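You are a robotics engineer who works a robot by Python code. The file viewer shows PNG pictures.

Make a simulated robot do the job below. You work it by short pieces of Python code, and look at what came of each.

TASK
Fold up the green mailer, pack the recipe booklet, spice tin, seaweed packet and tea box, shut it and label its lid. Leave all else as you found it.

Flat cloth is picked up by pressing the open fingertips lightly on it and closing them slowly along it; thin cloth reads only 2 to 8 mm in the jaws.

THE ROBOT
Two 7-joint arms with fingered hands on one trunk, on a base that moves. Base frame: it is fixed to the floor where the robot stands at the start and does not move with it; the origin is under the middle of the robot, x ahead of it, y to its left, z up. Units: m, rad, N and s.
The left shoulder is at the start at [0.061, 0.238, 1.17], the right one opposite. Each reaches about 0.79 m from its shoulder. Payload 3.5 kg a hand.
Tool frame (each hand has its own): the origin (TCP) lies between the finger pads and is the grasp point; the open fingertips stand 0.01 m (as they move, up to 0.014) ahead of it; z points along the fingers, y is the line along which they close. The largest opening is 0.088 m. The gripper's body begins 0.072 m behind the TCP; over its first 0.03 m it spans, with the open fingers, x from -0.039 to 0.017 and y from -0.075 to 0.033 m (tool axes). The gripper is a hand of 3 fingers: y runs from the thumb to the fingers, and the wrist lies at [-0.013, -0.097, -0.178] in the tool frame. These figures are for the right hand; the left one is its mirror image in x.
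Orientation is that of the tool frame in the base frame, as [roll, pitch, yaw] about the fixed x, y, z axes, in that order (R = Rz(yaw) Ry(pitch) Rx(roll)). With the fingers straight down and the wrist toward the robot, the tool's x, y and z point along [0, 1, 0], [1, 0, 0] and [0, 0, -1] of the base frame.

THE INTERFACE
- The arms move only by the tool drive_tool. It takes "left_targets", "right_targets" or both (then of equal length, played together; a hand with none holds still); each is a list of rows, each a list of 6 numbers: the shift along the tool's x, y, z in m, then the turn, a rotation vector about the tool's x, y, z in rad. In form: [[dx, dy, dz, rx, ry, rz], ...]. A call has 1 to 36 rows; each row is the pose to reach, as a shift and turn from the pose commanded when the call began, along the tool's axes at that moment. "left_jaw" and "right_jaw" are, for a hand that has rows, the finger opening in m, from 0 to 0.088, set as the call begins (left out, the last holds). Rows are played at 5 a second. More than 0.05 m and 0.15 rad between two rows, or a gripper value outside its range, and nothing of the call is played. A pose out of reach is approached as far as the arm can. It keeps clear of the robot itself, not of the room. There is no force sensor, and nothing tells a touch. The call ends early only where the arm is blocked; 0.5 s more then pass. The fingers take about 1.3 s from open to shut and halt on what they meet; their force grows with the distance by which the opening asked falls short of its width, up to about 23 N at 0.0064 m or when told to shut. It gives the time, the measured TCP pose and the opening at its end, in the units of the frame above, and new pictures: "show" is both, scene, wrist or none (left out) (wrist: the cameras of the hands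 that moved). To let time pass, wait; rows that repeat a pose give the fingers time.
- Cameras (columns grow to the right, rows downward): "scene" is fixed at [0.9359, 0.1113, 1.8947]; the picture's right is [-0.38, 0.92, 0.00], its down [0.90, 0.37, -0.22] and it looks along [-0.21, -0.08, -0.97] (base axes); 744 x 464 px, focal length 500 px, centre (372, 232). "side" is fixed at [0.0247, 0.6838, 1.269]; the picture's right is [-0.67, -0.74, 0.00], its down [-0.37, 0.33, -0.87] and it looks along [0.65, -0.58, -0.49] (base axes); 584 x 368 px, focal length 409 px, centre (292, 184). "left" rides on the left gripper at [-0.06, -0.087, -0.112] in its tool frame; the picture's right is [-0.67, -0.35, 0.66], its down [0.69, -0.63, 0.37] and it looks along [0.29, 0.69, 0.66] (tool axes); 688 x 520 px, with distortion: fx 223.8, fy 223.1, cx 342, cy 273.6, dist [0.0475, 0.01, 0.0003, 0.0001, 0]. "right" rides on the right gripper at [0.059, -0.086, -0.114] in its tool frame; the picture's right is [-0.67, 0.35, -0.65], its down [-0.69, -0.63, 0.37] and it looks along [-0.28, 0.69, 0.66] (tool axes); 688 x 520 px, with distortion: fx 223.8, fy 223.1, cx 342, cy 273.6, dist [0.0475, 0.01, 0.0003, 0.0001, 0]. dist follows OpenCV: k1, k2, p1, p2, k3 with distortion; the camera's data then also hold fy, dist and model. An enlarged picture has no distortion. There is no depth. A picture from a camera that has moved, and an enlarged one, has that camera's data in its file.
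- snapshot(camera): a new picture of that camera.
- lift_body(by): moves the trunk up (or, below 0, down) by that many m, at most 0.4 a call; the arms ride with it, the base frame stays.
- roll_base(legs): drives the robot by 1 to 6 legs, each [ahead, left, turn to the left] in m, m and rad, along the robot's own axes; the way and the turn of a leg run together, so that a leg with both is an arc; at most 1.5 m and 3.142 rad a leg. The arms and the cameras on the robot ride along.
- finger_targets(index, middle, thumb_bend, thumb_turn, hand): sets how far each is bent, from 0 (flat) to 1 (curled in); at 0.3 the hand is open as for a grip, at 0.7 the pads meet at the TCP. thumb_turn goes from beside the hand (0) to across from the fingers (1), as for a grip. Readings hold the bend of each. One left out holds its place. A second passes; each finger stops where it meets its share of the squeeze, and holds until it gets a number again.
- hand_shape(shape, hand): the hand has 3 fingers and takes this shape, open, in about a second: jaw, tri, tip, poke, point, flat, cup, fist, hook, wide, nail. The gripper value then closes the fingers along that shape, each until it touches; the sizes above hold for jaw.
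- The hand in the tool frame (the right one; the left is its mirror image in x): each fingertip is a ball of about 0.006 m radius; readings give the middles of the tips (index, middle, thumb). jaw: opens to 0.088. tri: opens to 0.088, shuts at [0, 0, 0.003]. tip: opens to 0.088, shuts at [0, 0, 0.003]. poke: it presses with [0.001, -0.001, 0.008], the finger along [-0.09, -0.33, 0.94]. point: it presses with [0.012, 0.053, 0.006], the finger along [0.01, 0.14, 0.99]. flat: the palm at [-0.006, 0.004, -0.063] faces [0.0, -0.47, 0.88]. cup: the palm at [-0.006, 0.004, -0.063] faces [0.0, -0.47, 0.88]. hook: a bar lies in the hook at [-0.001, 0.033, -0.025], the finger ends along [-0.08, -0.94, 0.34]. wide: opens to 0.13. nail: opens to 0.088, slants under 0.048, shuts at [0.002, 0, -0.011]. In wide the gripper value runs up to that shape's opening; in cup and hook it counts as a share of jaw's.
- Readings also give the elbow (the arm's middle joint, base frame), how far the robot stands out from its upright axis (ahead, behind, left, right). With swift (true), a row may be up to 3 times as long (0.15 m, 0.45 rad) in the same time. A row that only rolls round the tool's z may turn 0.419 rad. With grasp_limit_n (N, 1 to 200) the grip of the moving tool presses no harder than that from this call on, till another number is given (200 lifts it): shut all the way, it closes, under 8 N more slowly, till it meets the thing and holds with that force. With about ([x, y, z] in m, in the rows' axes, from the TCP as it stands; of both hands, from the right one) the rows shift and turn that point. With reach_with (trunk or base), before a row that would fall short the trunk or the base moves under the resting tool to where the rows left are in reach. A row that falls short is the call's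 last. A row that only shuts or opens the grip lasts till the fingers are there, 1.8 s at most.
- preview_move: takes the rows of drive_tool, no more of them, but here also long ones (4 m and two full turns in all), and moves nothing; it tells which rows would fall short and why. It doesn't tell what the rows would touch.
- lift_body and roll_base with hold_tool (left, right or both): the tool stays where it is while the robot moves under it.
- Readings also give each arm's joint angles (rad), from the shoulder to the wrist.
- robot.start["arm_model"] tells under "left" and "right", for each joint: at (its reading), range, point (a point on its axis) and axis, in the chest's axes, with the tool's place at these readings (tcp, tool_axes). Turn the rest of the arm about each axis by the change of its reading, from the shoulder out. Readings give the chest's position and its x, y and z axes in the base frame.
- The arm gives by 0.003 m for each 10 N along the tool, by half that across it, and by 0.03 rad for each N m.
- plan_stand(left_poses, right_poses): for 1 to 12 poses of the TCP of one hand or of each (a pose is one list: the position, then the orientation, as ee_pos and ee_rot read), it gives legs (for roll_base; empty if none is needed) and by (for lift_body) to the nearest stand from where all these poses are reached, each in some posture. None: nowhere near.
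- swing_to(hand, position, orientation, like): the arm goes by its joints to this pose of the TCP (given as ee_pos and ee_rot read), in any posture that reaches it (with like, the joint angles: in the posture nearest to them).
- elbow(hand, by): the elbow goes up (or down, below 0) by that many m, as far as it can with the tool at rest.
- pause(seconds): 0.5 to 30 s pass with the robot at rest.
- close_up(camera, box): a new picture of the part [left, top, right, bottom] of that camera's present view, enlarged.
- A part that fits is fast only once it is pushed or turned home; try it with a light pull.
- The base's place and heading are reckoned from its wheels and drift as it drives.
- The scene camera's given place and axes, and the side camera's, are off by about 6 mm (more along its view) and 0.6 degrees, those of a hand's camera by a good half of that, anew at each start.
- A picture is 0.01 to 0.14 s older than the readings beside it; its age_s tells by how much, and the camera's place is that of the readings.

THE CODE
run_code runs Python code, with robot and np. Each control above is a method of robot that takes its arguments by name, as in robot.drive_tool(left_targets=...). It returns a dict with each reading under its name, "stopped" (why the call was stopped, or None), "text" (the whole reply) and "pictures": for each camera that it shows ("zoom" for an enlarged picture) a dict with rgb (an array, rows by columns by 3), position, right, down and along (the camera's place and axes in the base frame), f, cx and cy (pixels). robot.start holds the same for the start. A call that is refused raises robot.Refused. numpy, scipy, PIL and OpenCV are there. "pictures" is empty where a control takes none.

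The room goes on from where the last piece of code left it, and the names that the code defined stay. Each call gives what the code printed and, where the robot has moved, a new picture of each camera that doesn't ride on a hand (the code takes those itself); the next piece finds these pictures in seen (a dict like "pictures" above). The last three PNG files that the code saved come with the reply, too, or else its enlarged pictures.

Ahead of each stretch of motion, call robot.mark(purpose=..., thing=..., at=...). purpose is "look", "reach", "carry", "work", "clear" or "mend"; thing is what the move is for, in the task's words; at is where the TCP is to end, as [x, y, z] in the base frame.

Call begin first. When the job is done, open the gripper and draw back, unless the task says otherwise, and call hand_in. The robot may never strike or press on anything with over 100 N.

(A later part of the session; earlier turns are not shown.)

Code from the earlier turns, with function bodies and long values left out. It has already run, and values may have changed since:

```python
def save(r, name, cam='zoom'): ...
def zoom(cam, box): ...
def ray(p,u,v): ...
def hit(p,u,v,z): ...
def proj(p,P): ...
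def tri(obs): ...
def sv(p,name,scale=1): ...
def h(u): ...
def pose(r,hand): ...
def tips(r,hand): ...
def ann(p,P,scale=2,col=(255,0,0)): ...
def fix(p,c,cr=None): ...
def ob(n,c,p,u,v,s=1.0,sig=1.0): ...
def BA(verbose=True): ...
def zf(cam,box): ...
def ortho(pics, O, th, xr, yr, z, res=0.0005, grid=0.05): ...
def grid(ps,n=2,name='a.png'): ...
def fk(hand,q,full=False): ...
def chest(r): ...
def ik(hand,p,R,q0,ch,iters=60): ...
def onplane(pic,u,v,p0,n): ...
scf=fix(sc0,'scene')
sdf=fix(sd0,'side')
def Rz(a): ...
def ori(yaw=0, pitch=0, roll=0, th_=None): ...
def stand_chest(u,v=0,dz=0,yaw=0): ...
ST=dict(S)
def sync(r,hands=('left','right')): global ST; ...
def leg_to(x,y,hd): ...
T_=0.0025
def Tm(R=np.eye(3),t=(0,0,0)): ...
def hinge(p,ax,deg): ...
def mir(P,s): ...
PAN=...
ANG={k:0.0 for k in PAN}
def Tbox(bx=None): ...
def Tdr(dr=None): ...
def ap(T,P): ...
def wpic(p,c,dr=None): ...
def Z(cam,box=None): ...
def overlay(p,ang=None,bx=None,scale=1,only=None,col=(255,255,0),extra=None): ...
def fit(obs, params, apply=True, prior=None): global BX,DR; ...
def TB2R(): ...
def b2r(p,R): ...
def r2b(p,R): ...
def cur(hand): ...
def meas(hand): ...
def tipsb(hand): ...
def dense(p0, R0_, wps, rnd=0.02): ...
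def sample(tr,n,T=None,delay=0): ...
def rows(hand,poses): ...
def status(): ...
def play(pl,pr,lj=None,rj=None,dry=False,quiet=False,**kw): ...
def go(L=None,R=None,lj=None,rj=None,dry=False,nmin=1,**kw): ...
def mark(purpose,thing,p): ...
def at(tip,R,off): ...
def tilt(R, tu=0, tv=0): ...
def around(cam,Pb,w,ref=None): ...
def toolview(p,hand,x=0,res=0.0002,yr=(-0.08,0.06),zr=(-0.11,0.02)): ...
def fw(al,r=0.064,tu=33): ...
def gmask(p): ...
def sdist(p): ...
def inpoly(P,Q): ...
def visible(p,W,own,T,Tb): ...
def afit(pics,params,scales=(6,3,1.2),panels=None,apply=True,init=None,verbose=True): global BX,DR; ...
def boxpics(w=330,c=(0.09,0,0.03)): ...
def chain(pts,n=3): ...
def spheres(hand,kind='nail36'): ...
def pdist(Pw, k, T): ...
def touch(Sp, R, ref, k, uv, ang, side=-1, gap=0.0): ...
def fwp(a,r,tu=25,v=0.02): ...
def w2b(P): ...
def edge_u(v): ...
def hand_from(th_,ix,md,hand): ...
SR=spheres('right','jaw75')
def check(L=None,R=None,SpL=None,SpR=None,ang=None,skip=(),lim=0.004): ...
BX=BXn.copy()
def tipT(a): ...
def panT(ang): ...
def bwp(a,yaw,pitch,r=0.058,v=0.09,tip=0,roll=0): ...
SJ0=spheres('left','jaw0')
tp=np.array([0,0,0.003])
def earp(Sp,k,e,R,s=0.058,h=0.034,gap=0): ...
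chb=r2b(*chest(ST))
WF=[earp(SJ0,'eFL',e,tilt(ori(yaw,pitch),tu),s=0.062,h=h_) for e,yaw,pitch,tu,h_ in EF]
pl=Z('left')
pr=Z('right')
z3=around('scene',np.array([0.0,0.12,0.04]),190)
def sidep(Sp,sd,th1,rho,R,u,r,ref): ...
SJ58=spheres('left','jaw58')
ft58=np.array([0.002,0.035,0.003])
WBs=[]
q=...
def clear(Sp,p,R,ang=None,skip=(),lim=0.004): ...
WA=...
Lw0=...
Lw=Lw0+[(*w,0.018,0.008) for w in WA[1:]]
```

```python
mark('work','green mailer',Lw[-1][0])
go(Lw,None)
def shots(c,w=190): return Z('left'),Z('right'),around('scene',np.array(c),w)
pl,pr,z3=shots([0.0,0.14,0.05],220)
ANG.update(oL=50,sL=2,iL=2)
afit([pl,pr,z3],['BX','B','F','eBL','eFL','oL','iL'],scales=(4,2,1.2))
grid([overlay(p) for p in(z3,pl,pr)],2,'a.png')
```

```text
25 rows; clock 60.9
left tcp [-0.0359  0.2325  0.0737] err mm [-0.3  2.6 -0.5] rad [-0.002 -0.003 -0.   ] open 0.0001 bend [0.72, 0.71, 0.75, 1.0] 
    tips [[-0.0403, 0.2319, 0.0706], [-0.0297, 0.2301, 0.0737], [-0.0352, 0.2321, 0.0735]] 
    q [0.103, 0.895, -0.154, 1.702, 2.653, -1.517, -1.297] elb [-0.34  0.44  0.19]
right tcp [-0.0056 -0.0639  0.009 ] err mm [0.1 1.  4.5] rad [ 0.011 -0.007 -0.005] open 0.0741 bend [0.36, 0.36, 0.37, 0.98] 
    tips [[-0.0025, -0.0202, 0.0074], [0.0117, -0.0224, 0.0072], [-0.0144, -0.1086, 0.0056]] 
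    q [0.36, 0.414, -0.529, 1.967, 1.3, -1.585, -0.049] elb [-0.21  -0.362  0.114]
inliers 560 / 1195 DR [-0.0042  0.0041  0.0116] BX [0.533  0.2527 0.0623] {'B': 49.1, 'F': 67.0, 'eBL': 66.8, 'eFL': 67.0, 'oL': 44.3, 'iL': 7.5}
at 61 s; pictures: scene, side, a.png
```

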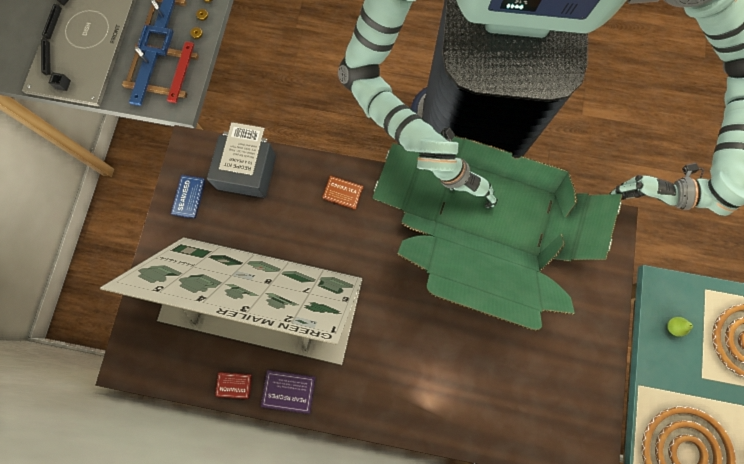

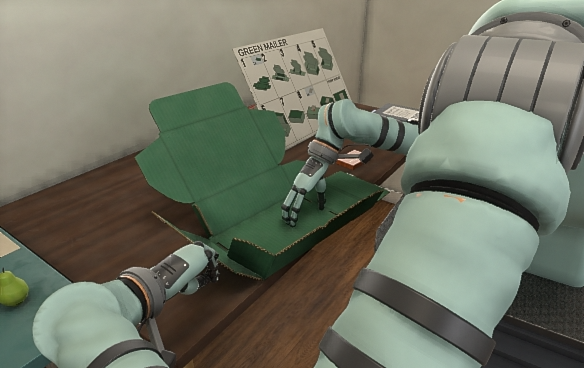

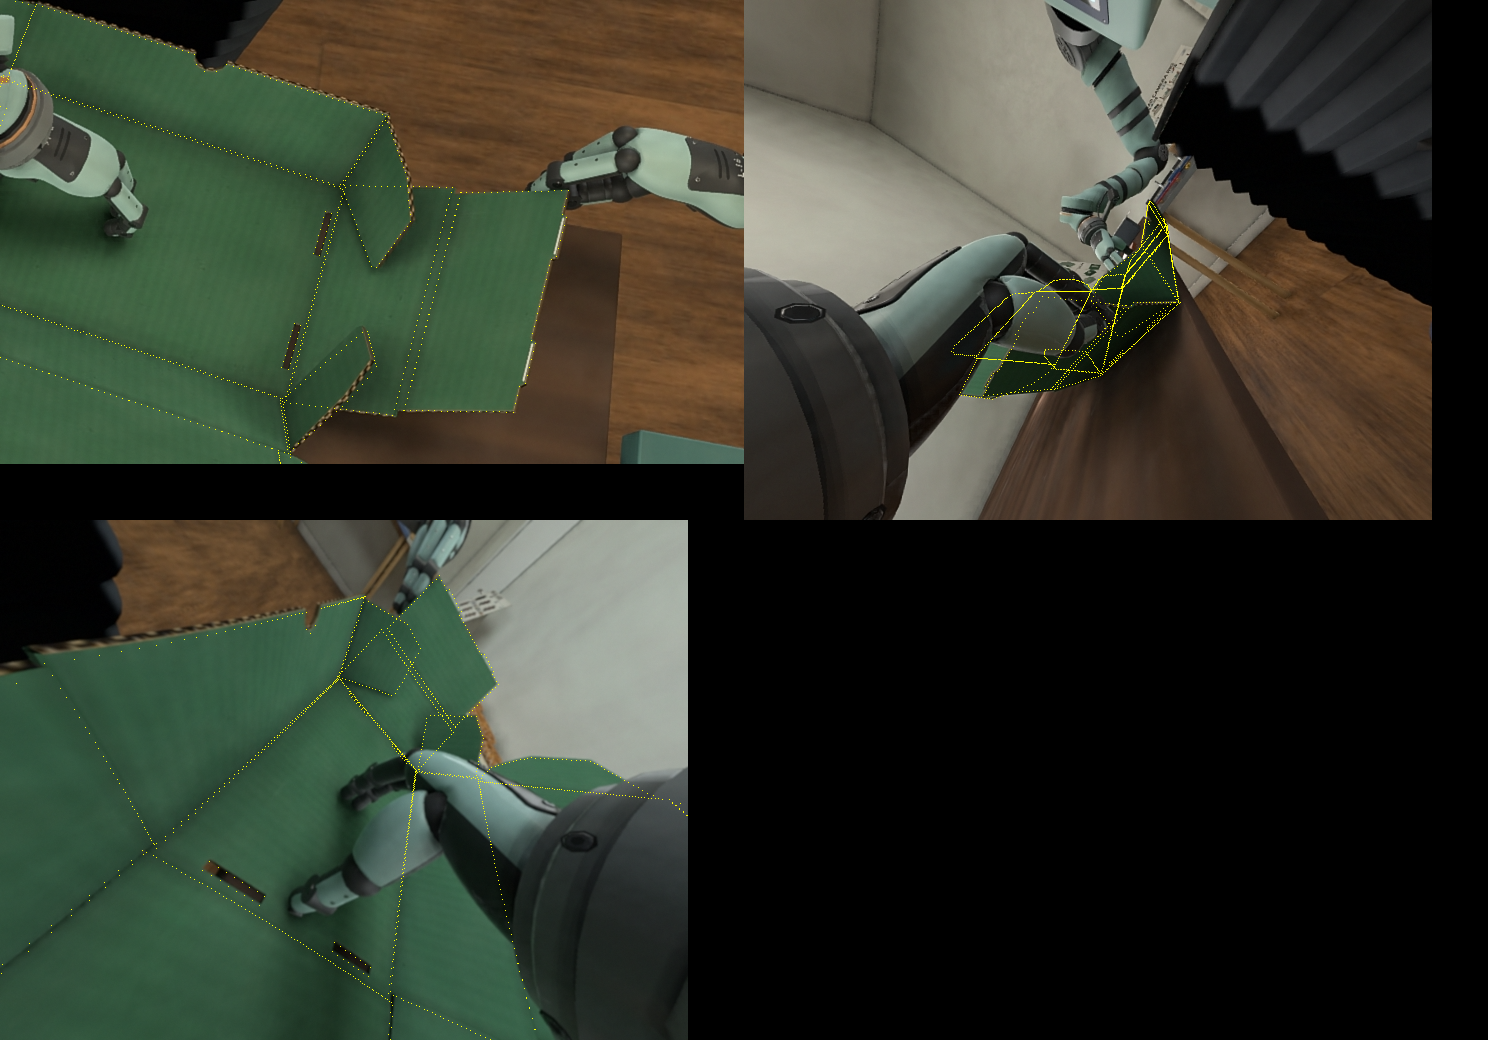

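```python
afit([pl,pr,z3,boxpics(420)],['BX','oL','sL','iL'],scales=(2,1.2))
status(); T=panT(ANG); print(ap(np.linalg.inv(T['iL']),tipsb('left'))); print(clear(SJ0,*meas('left'),lim=0.01)); print(edge_u(0.24),edge_u(0),edge_u(-0.24))
c=meas('left')[0]
grid([around('scene',c,60),around('side',c,70),around('right',c,110),around('left',c,170)],2,'a.png')
```

```text
inliers 861 / 1951 DR [-0.0042  0.0041  0.0116] BX [0.5328 0.2534 0.0625] {'oL': 45.6, 'sL': -30.4, 'iL': 40.4}
left tcp [-0.0824  0.2222  0.0737] err mm [-0.7  2.5 -0.5] rad [-0.001 -0.004 -0.   ] open 0.0001 bend [0.72, 0.71, 0.75, 1.0] 
    tips [[-0.0866, 0.221, 0.0706], [-0.0759, 0.2208, 0.0737], [-0.0817, 0.222, 0.0735]] 
    q [0.103, 0.895, -0.154, 1.702, 2.653, -1.517, -1.297] elb [-0.414  0.382  0.19 ]
right tcp [-0.0078 -0.0662  0.009 ] err mm [-0.   1.   4.5] rad [ 0.012 -0.005 -0.005] open 0.0741 bend [0.36, 0.36, 0.37, 0.98] 
    tips [[-0.0113, -0.0226, 0.0074], [0.003, -0.0226, 0.0072], [-0.0098, -0.1117, 0.0056]] 
    q [0.36, 0.414, -0.529, 1.967, 1.3, -1.585, -0.049] elb [-0.165 -0.392  0.114]
[[-0.0866  0.2406 -0.0237]
 [-0.0759  0.243  -0.0218]
 [-0.0817  0.2435 -0.0229]]
{'iL': (-5.1, 24)}
-0.09827171119424245 -0.06289589794520775 -0.02752008469617305
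at 61 s; pictures: a.png
```

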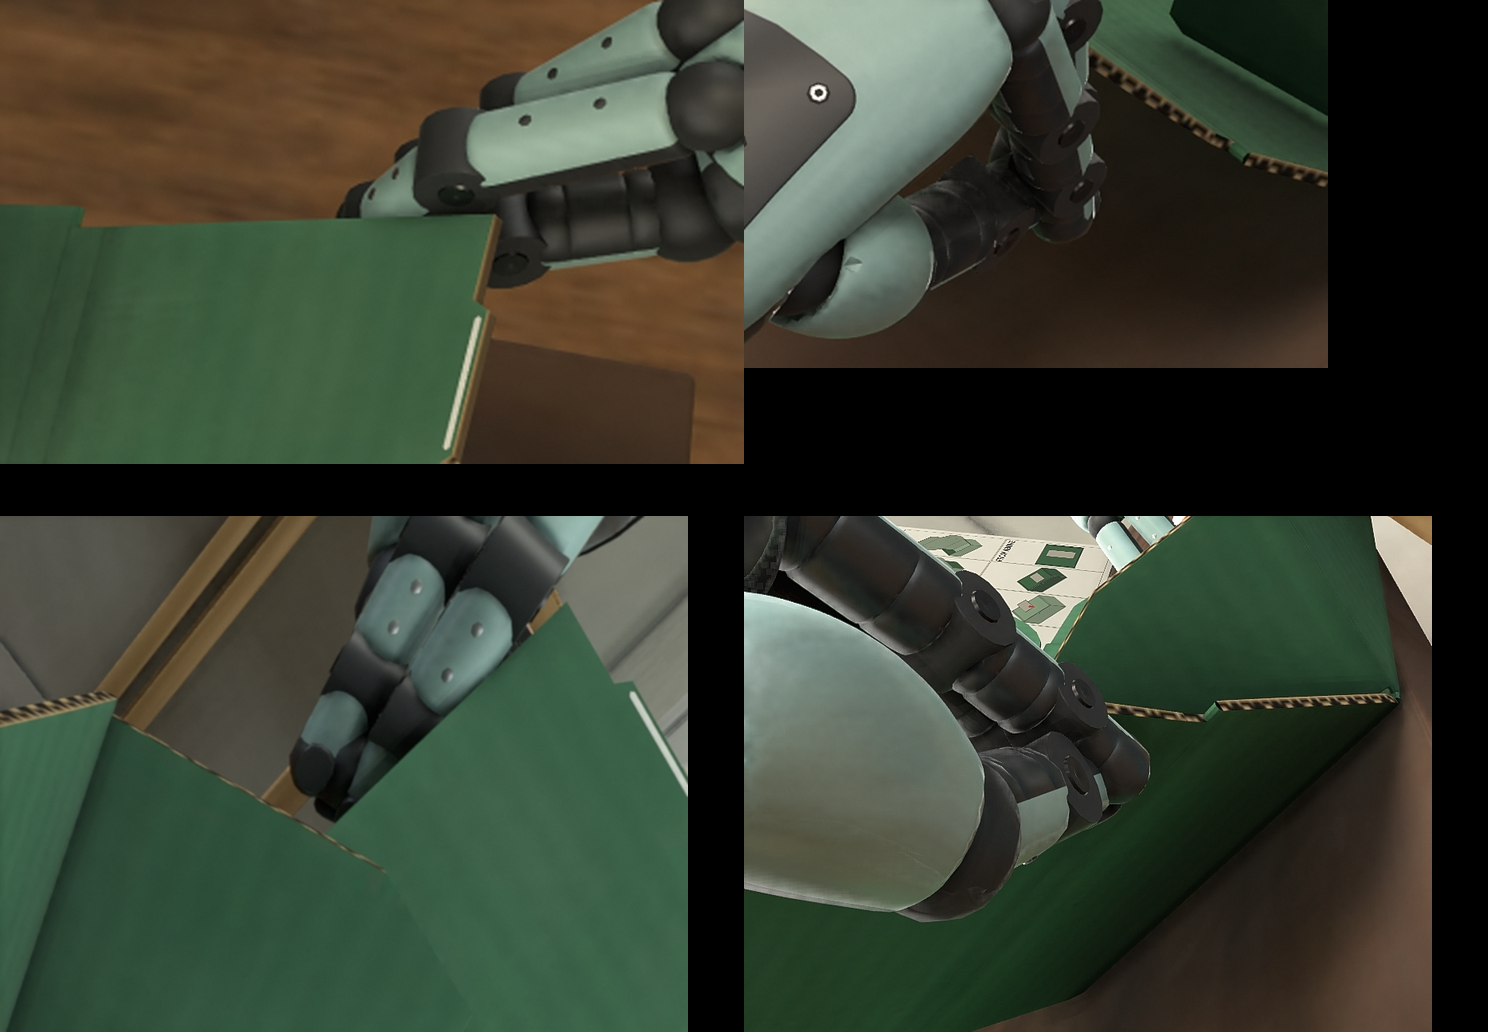

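```python
ANG.update(oL=44.5,sL=4,iL=4)
PEAR=ap(Tm(),[0.645,0.695,0.827]); PEAR=tri([(scf,680,326),(sdf,9,290)])[0]; print('pear',w2b(PEAR))
p,R=cur('left')
Lw=[(p+[-0.010,0.022,-0.020],R,0.015,0.01),((-0.092,0.292,0.036),tilt(ori(-82,36),8),0.025,0.015),((-0.02,0.304,0.026),ori(-82,36),0.025)]
check(Lw,None,SJ0,SR,ang={'oL':20,'sL':0,'iL':0},lim=0.008)
print('wrist',Lw[-1][0]+Lw[-1][1]@[0.013,-0.097,-0.178])
go(Lw,None,dry=True)
```

```text
pear [0.139  0.4335 0.0443]
5 L {'iL': (3.7, 29)} R {}
6 L {'iL': (2.1, 29)} R {}
7 L {'iL': (3.1, 27)} R {}
8 L {'iL': (6.1, 26)} R {}
rows 8 hand-hand min 0.243
wrist [-0.0326  0.4871  0.113 ]
8 rows every row is in reach
left fingertips at the last pose, as now bent (base frame): [[0.481, 0.559, 0.807], [0.492, 0.558, 0.808], [0.487, 0.559, 0.809]]
at 61 s; pictures: scene, side
```

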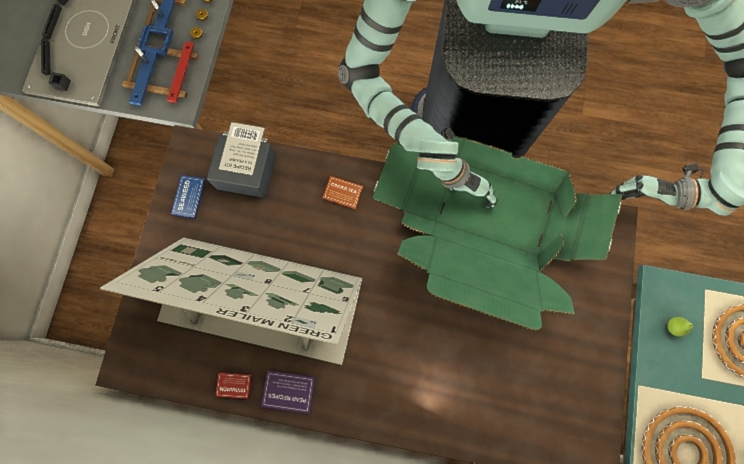

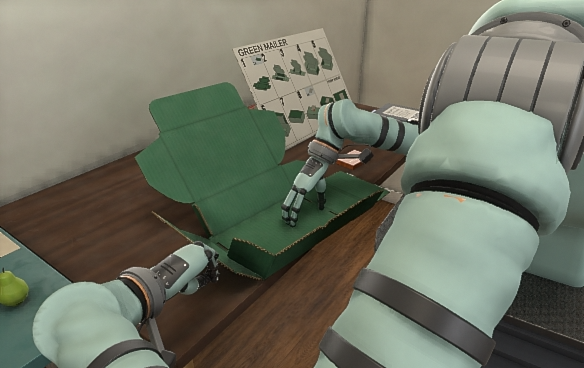

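```python
Lw[0]=(p+[-0.013,0.022,-0.020],R,0.015,0.01); Lw[1]=((-0.097,0.295,0.036),tilt(ori(-82,36),8),0.025,0.015)
mark('mend','green mailer',Lw[-1][0])
go(Lw,None)
pl,pr,z3=shots([0.0,0.16,0.05],220); z4=around('side',np.array([0.0,0.17,0.04]),200)
ANG.update(oL=18,sL=0,iL=0)
afit([pl,pr,z3,z4],['BX','B','F','eBL','eFL','oL','iL'],scales=(4,2,1.2))
grid([overlay(p) for p in(z3,pl,pr,z4)],2,'a.png')
```

```text
8 rows; clock 63.0
left tcp [-0.0211  0.3044  0.0274] err mm [-1.1  0.4  1.4] rad [-0.002 -0.     0.   ] open 0.0001 bend [0.72, 0.71, 0.75, 1.0] 
    tips [[-0.026, 0.3036, 0.0251], [-0.0149, 0.3024, 0.0262], [-0.0205, 0.3041, 0.0271]] 
    q [0.545, 0.735, -0.168, 0.909, 2.773, -2.187, -1.066] elb [-0.283  0.363  0.19 ]
right tcp [-0.0077 -0.0663  0.0091] err mm [0.1 0.9 4.6] rad [ 0.009 -0.006 -0.003] open 0.0758 bend [0.36, 0.36, 0.35, 0.98] 
    tips [[-0.0113, -0.0227, 0.0074], [0.003, -0.0227, 0.0072], [-0.0101, -0.1106, 0.0048]] 
    q [0.36, 0.414, -0.531, 1.967, 1.299, -1.588, -0.045] elb [-0.164 -0.392  0.114]
inliers 665 / 1522 DR [-0.0042  0.0041  0.0116] BX [0.5326 0.2523 0.0602] {'B': 49.1, 'F': 67.0, 'eBL': 66.3, 'eFL': 66.7, 'oL': 13.4, 'iL': 3.9}
at 63 s; pictures: scene, side, a.png
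```

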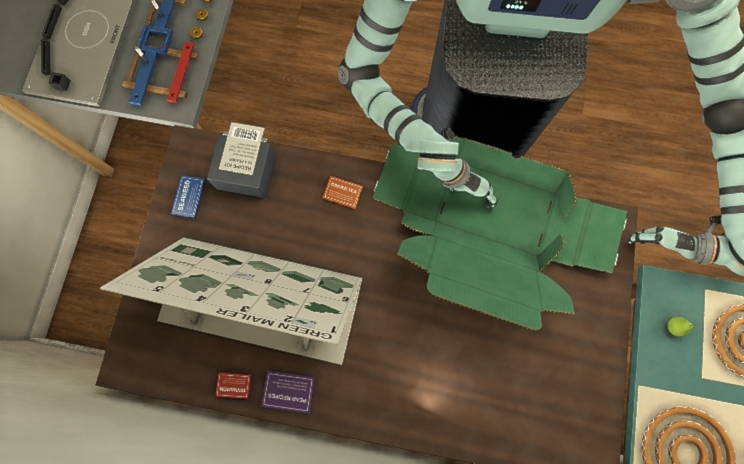

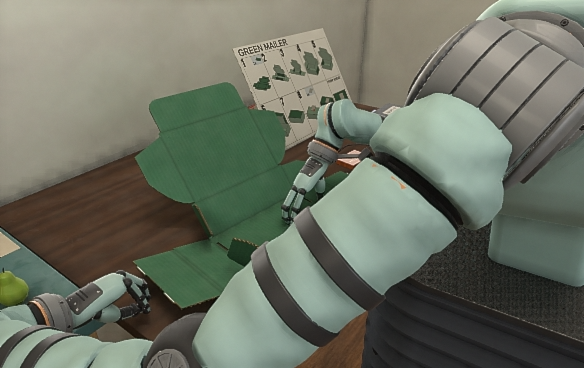

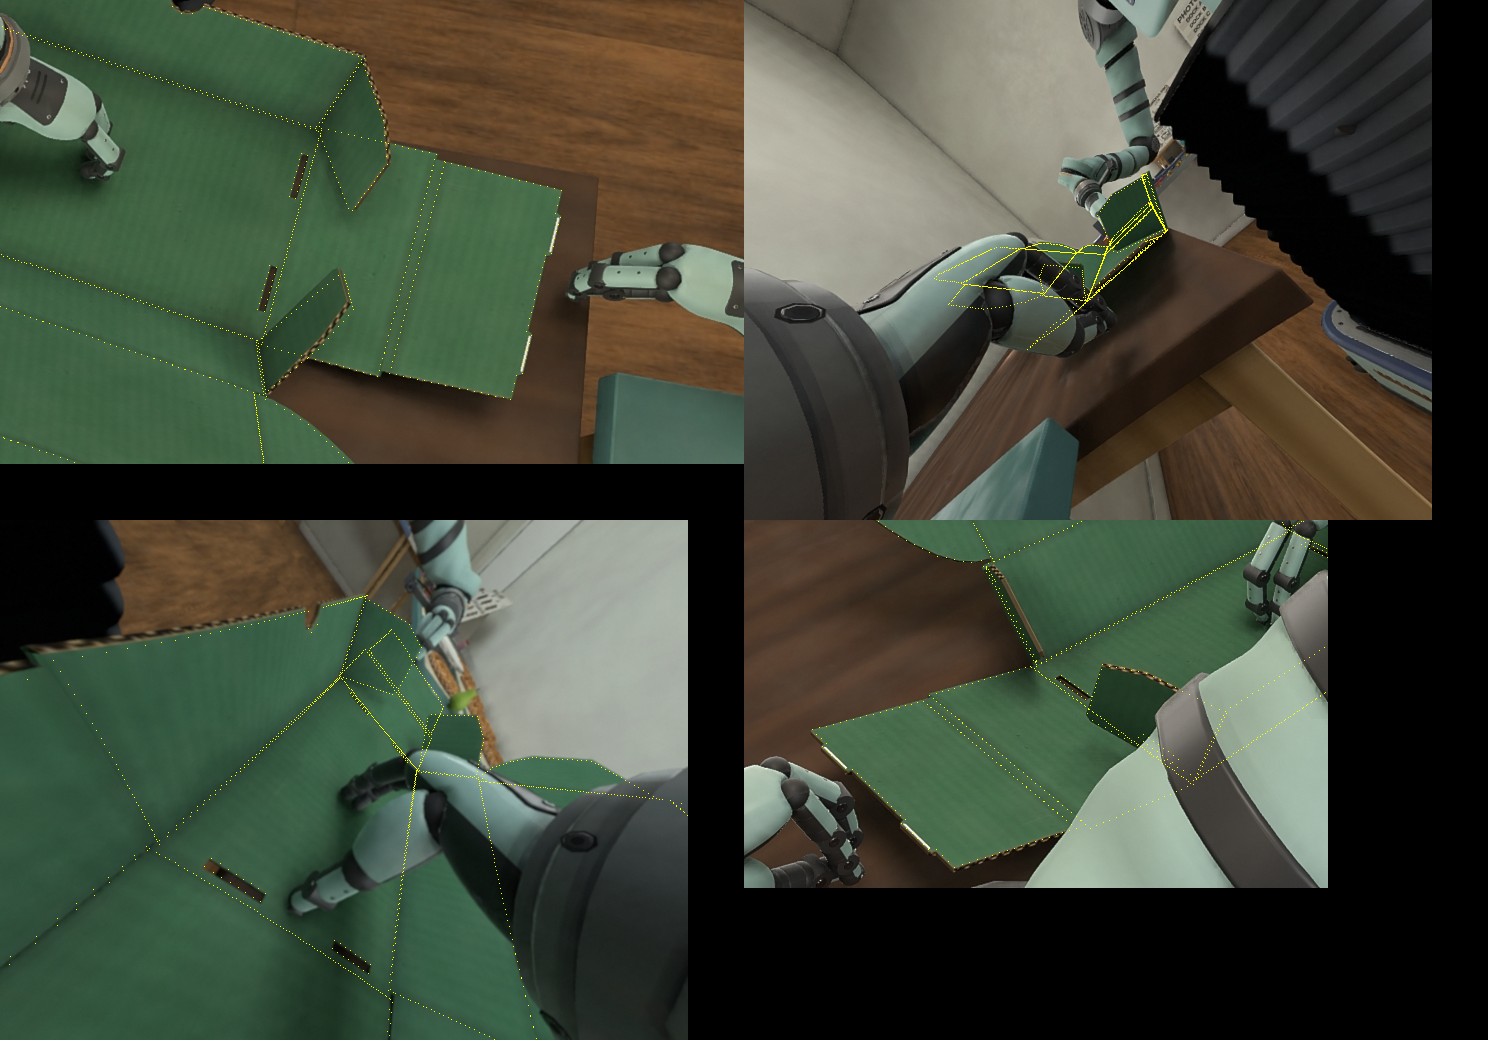

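```python
T=panT(ANG); E=ap(T['iL'],[0,0.2787,-T_/2]); hg=np.array([0,0.1235,-T_/2]); rad=np.linalg.norm(E-hg); th0=np.degrees(np.arctan2(*(E-hg)[[2,1]])); print(E,rad,th0)
Rs=ori(-84,40)
p=np.array([-0.008,0.31,0.0125])
while clear(SJ0,p,Rs,lim=0.0,skip=('table',))=={}: p[1]-=0.0002
print(p,clear(SJ0,p,Rs,lim=0.004)); C=Rs.T@(np.r_[p[0],E[1:]]-p)
def arcp(a,pre,pitch=40):
    R=ori(-84,pitch); return at(np.array([-0.008,0,0])+hg+(rad-pre)*np.array([0,np.cos(np.radians(a)),np.sin(np.radians(a))]),R,C),R
Lw=[(p+[0,0.006,0.0],Rs,0.015,0.002),(*arcp(th0+0.5,0.0015),0.006,0.001),(*arcp(22,0.0025),0.01,0.004)]+[(*arcp(a,pre),0.018,0.008) for a,pre in[(32,.003),(42,.004),(52,.006),(62,.010),(70,.016)]]
for w in Lw: print(w[0])
go(Lw,None,dry=True)
mark('work','green mailer',Lw[-1][0])
go(Lw,None)
pl,pr,z3=shots([0.0,0.14,0.06],220); z4=around('side',np.array([0.0,0.15,0.06]),200)
ANG.update(oL=62,sL=8,iL=8,eFL=80,eBL=78)
afit([pl,pr,z3,z4],['BX','B','F','eBL','eFL','oL','iL'],scales=(5,2,1.2))
grid([overlay(p) for p in(z3,pl,pr,z4)],2,'a.png')
```

```text
[0.     0.2732 0.0395] 0.15511259080852838 15.229577513683083
[-0.008   0.2872  0.0125] {'iL': (-0.1, 24), 'table': (2.0, 9)}
[-0.008   0.2932  0.0125]
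[-0.008   0.2854  0.0134]
[-0.008   0.279   0.0289]
[-0.008   0.2665  0.0524]
[-0.008   0.2498  0.0729]
[-0.008   0.2293  0.0893]
[-0.008   0.2057  0.0999]
[-0.008   0.1851  0.1025]
13 rows every row is in reach
left fingertips at the last pose, as now bent (base frame): [[0.502, 0.44, 0.883], [0.513, 0.439, 0.884], [0.508, 0.44, 0.885]]
13 rows; clock 66.0
left tcp [-0.0097  0.1867  0.1032] err mm [-1.7  1.6  0.8] rad [-0.003 -0.003 -0.003] open 0.0001 bend [0.72, 0.71, 0.75, 1.0] 
    tips [[-0.0146, 0.186, 0.1009], [-0.0035, 0.1843, 0.1022], [-0.0091, 0.1864, 0.1029]] 
    q [0.447, 0.618, -0.101, 1.452, 2.608, -1.927, -0.798] elb [-0.299  0.334  0.16 ]
right tcp [-0.0074 -0.0651  0.009 ] err mm [-0.   1.   4.5] rad [ 0.009 -0.005 -0.001] open 0.074 bend [0.36, 0.36, 0.37, 0.98] 
    tips [[-0.0111, -0.0215, 0.0073], [0.0032, -0.0214, 0.0071], [-0.0096, -0.1094, 0.0047]] 
    q [0.361, 0.415, -0.531, 1.967, 1.302, -1.588, -0.045] elb [-0.164 -0.395  0.117]
inliers 601 / 1502 DR [-0.0042  0.0041  0.0116] BX [0.5331 0.2522 0.0614] {'B': 49.0, 'F': 64.7, 'eBL': -10.8, 'eFL': 71.7, 'oL': 60.5, 'iL': 12.4}
at 66 s; pictures: scene, side, a.png
```

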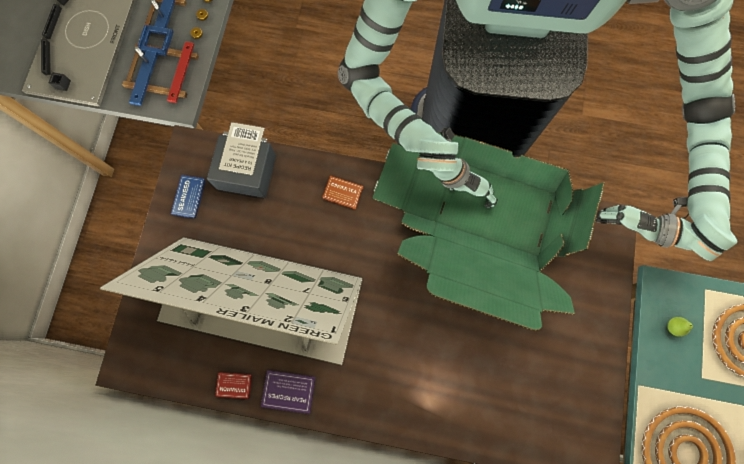

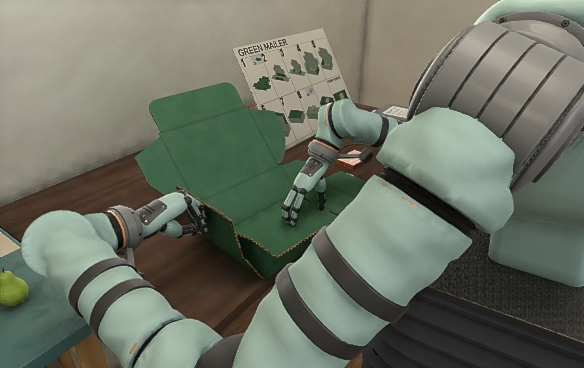

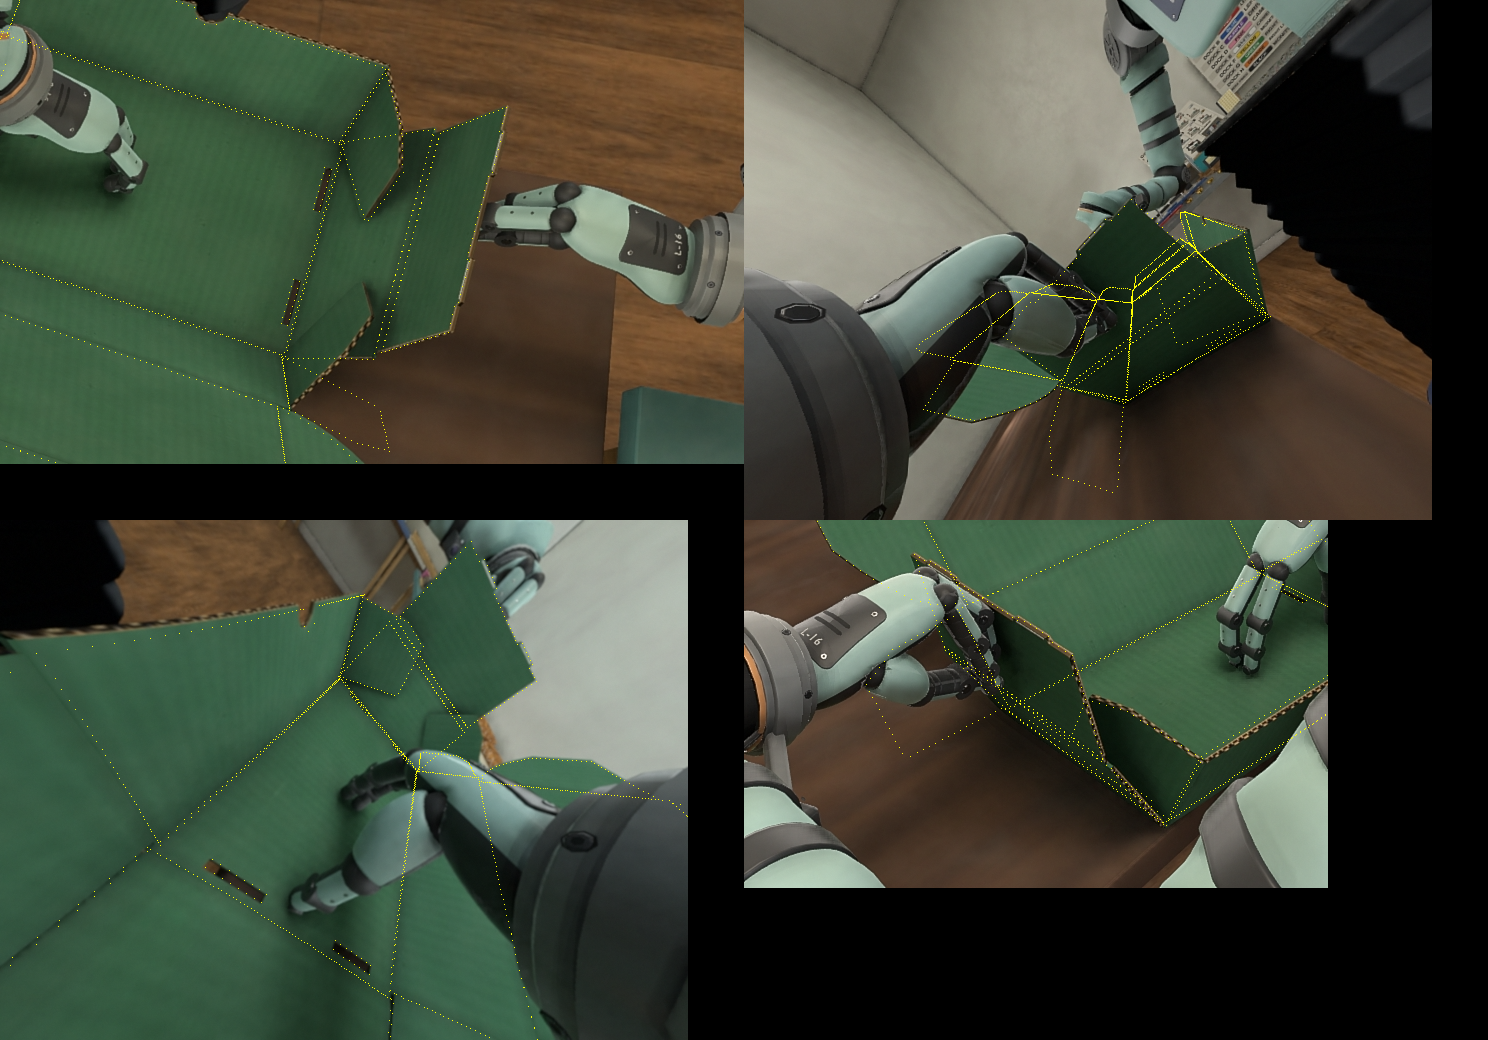

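```python
import inspect
ANG.update(eBL=68)
_af=afit
def afit2(pics,params,scales=(3,1.2),maxd=25,**kw):
    an0=dict(ANG); an0.update(kw.get('init') or {}); c=_af(pics,params,scales=scales,verbose=False,**kw)
    bad=[k for k in params if k in ANG and abs(ANG[k]-an0[k])>maxd]
    if bad:
        for k in params:
            if k in ANG: ANG[k]=an0[k]
        kw.pop('init',None); _af(pics,[k for k in params if k not in bad],scales=scales,verbose=False,**kw)
    print('BX',BX,{k:round(float(ANG[k]),1) for k in params if k in ANG},'unfit',bad)
WBs=[sidep(SJ58,'L',th1,rho,ori(-86,pitch),-0.004,0.046,ft58)[:2] for th1,rho,pitch in[(72,22,38),(82,24,36),(89,32,35)]]
Lw=[(*WBs[0],0.006,0.004),(*WBs[1],0.012,0.006),(*WBs[2],0.012)]
for w in Lw: print(w[0])
mark('work','green mailer',Lw[-1][0])
go(Lw,None,lj=0.058,nmin=8)
pl,pr,z3=shots([0.0,0.10,0.06],200); z4=around('side',np.array([0.0,0.12,0.06]),170)
ANG.update(oL=84,sL=20,iL=20,eFL=87,eBL=86)
afit2([pl,pr,z3,z4],['BX','B','F','eBL','eFL','oL','iL'])
grid([overlay(p) for p in(z3,pl,pr,z4)],2,'a.png')
```

```text
[-0.008   0.1804  0.1042]
[-0.0081  0.1573  0.1079]
[-0.0081  0.1355  0.1059]
8 rows; clock 68.0
left tcp [-0.0082  0.136   0.1058] err mm [-0.1  0.5 -0. ] rad [-0.007 -0.001  0.   ] open 0.0565 bend [0.45, 0.43, 0.44, 0.99] 
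    tips [[-0.0109, 0.1061, 0.1231], [0.0033, 0.1056, 0.123], [-0.0098, 0.1636, 0.083]] 
    q [0.459, 0.571, -0.171, 1.595, 2.44, -1.827, -0.723] elb [-0.293  0.322  0.148]
right tcp [-0.0081 -0.065   0.009 ] err mm [-0.2  0.9  4.5] rad [ 0.01  -0.004  0.002] open 0.0736 bend [0.36, 0.36, 0.37, 0.98] 
    tips [[-0.012, -0.0215, 0.0073], [0.0024, -0.0213, 0.0071], [-0.0102, -0.1094, 0.0058]] 
    q [0.361, 0.415, -0.531, 1.967, 1.304, -1.588, -0.047] elb [-0.165 -0.394  0.117]
BX [0.5337 0.2517 0.0616] {'B': 48.7, 'F': 64.1, 'eBL': 99.5, 'eFL': 104.0, 'oL': 95.5, 'iL': -3.6} unfit []
at 68 s; pictures: scene, side, a.png
```

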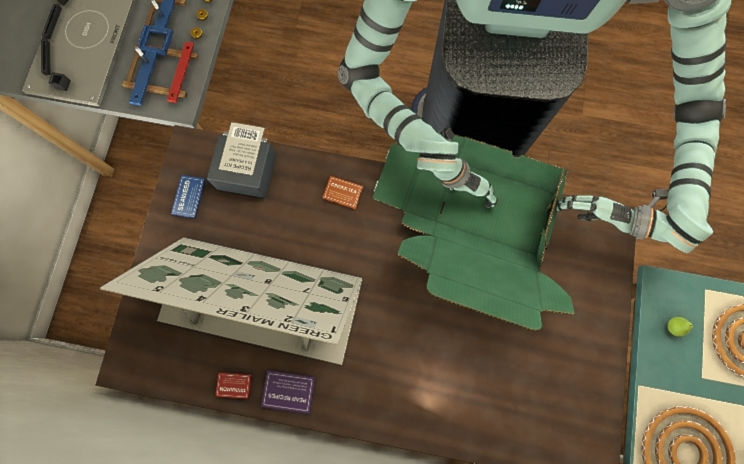

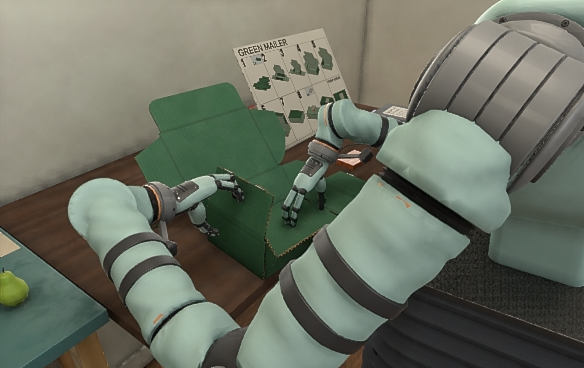

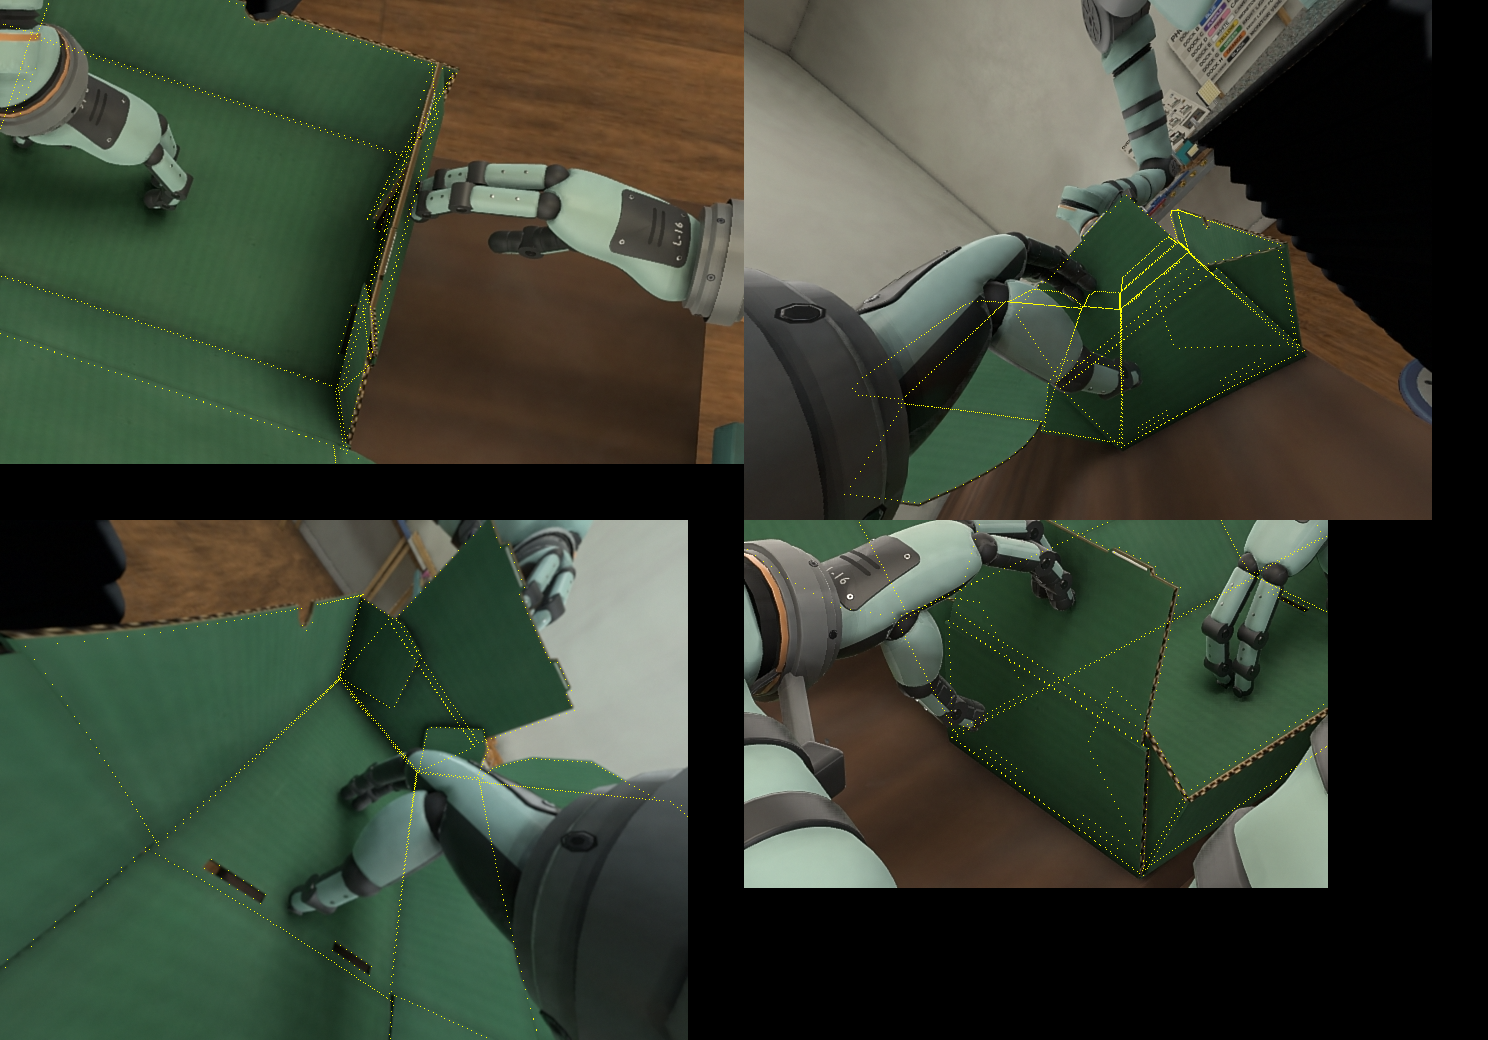

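```python
WBs=[sidep(SJ58,'L',th1,rho,ori(-87,pitch),-0.004,0.048,ft58)[:2] for th1,rho,pitch in[(95,35,34),(95,55,33),(94,75,31)]]
Lw=[(*w,0.009,0.004) for w in WBs]
for w in Lw: print(w[0])
mark('work','green mailer',Lw[-1][0])
go(Lw,None)
pl,pr,z3=shots([0.0,0.10,0.06],200); z4=around('side',np.array([0.0,0.12,0.06]),170)
ANG.update(oL=95,sL=37,iL=37,eFL=105,eBL=105,F=70,B=58)
afit2([pl,pr,z3,z4],['BX','B','F','eBL','eFL','oL','iL'],scales=(5,2.5,1.2))
grid([overlay(p) for p in(z3,pl,pr,z4)],2,'a.png')
grid([around('right',np.array([0.0,0.11,0.05]),330),pl],2,'b.png')
```

```text
[-0.0076  0.1195  0.1041]
[-0.0076  0.1062  0.093 ]
[-0.0076  0.0996  0.0797]
6 rows; clock 69.7
left tcp [-0.0081  0.1009  0.0804] err mm [-0.5  1.3  0.8] rad [-0.011 -0.006  0.   ] open 0.0592 bend [0.41, 0.43, 0.45, 0.99] 
    tips [[-0.0118, 0.0662, 0.0972], [0.0035, 0.0697, 0.0968], [-0.0091, 0.13, 0.0594]] 
    q [0.459, 0.501, -0.237, 1.618, 2.283, -1.773, -0.73] elb [-0.291  0.303  0.14 ]
right tcp [-0.0088 -0.0649  0.009 ] err mm [-0.4  0.6  4.5] rad [ 0.009 -0.006 -0.001] open 0.0735 bend [0.36, 0.36, 0.37, 0.98] 
    tips [[-0.0125, -0.0213, 0.0073], [0.0018, -0.0212, 0.0071], [-0.011, -0.1092, 0.0059]] 
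    q [0.363, 0.415, -0.531, 1.967, 1.304, -1.59, -0.045] elb [-0.162 -0.391  0.113]
BX [0.5324 0.2515 0.0593] {'B': 48.9, 'F': 61.6, 'eBL': 129.1, 'eFL': 105.0, 'oL': 98.9, 'iL': 37.0} unfit ['eFL', 'iL']
at 70 s; pictures: scene, side, a.png, b.png
```

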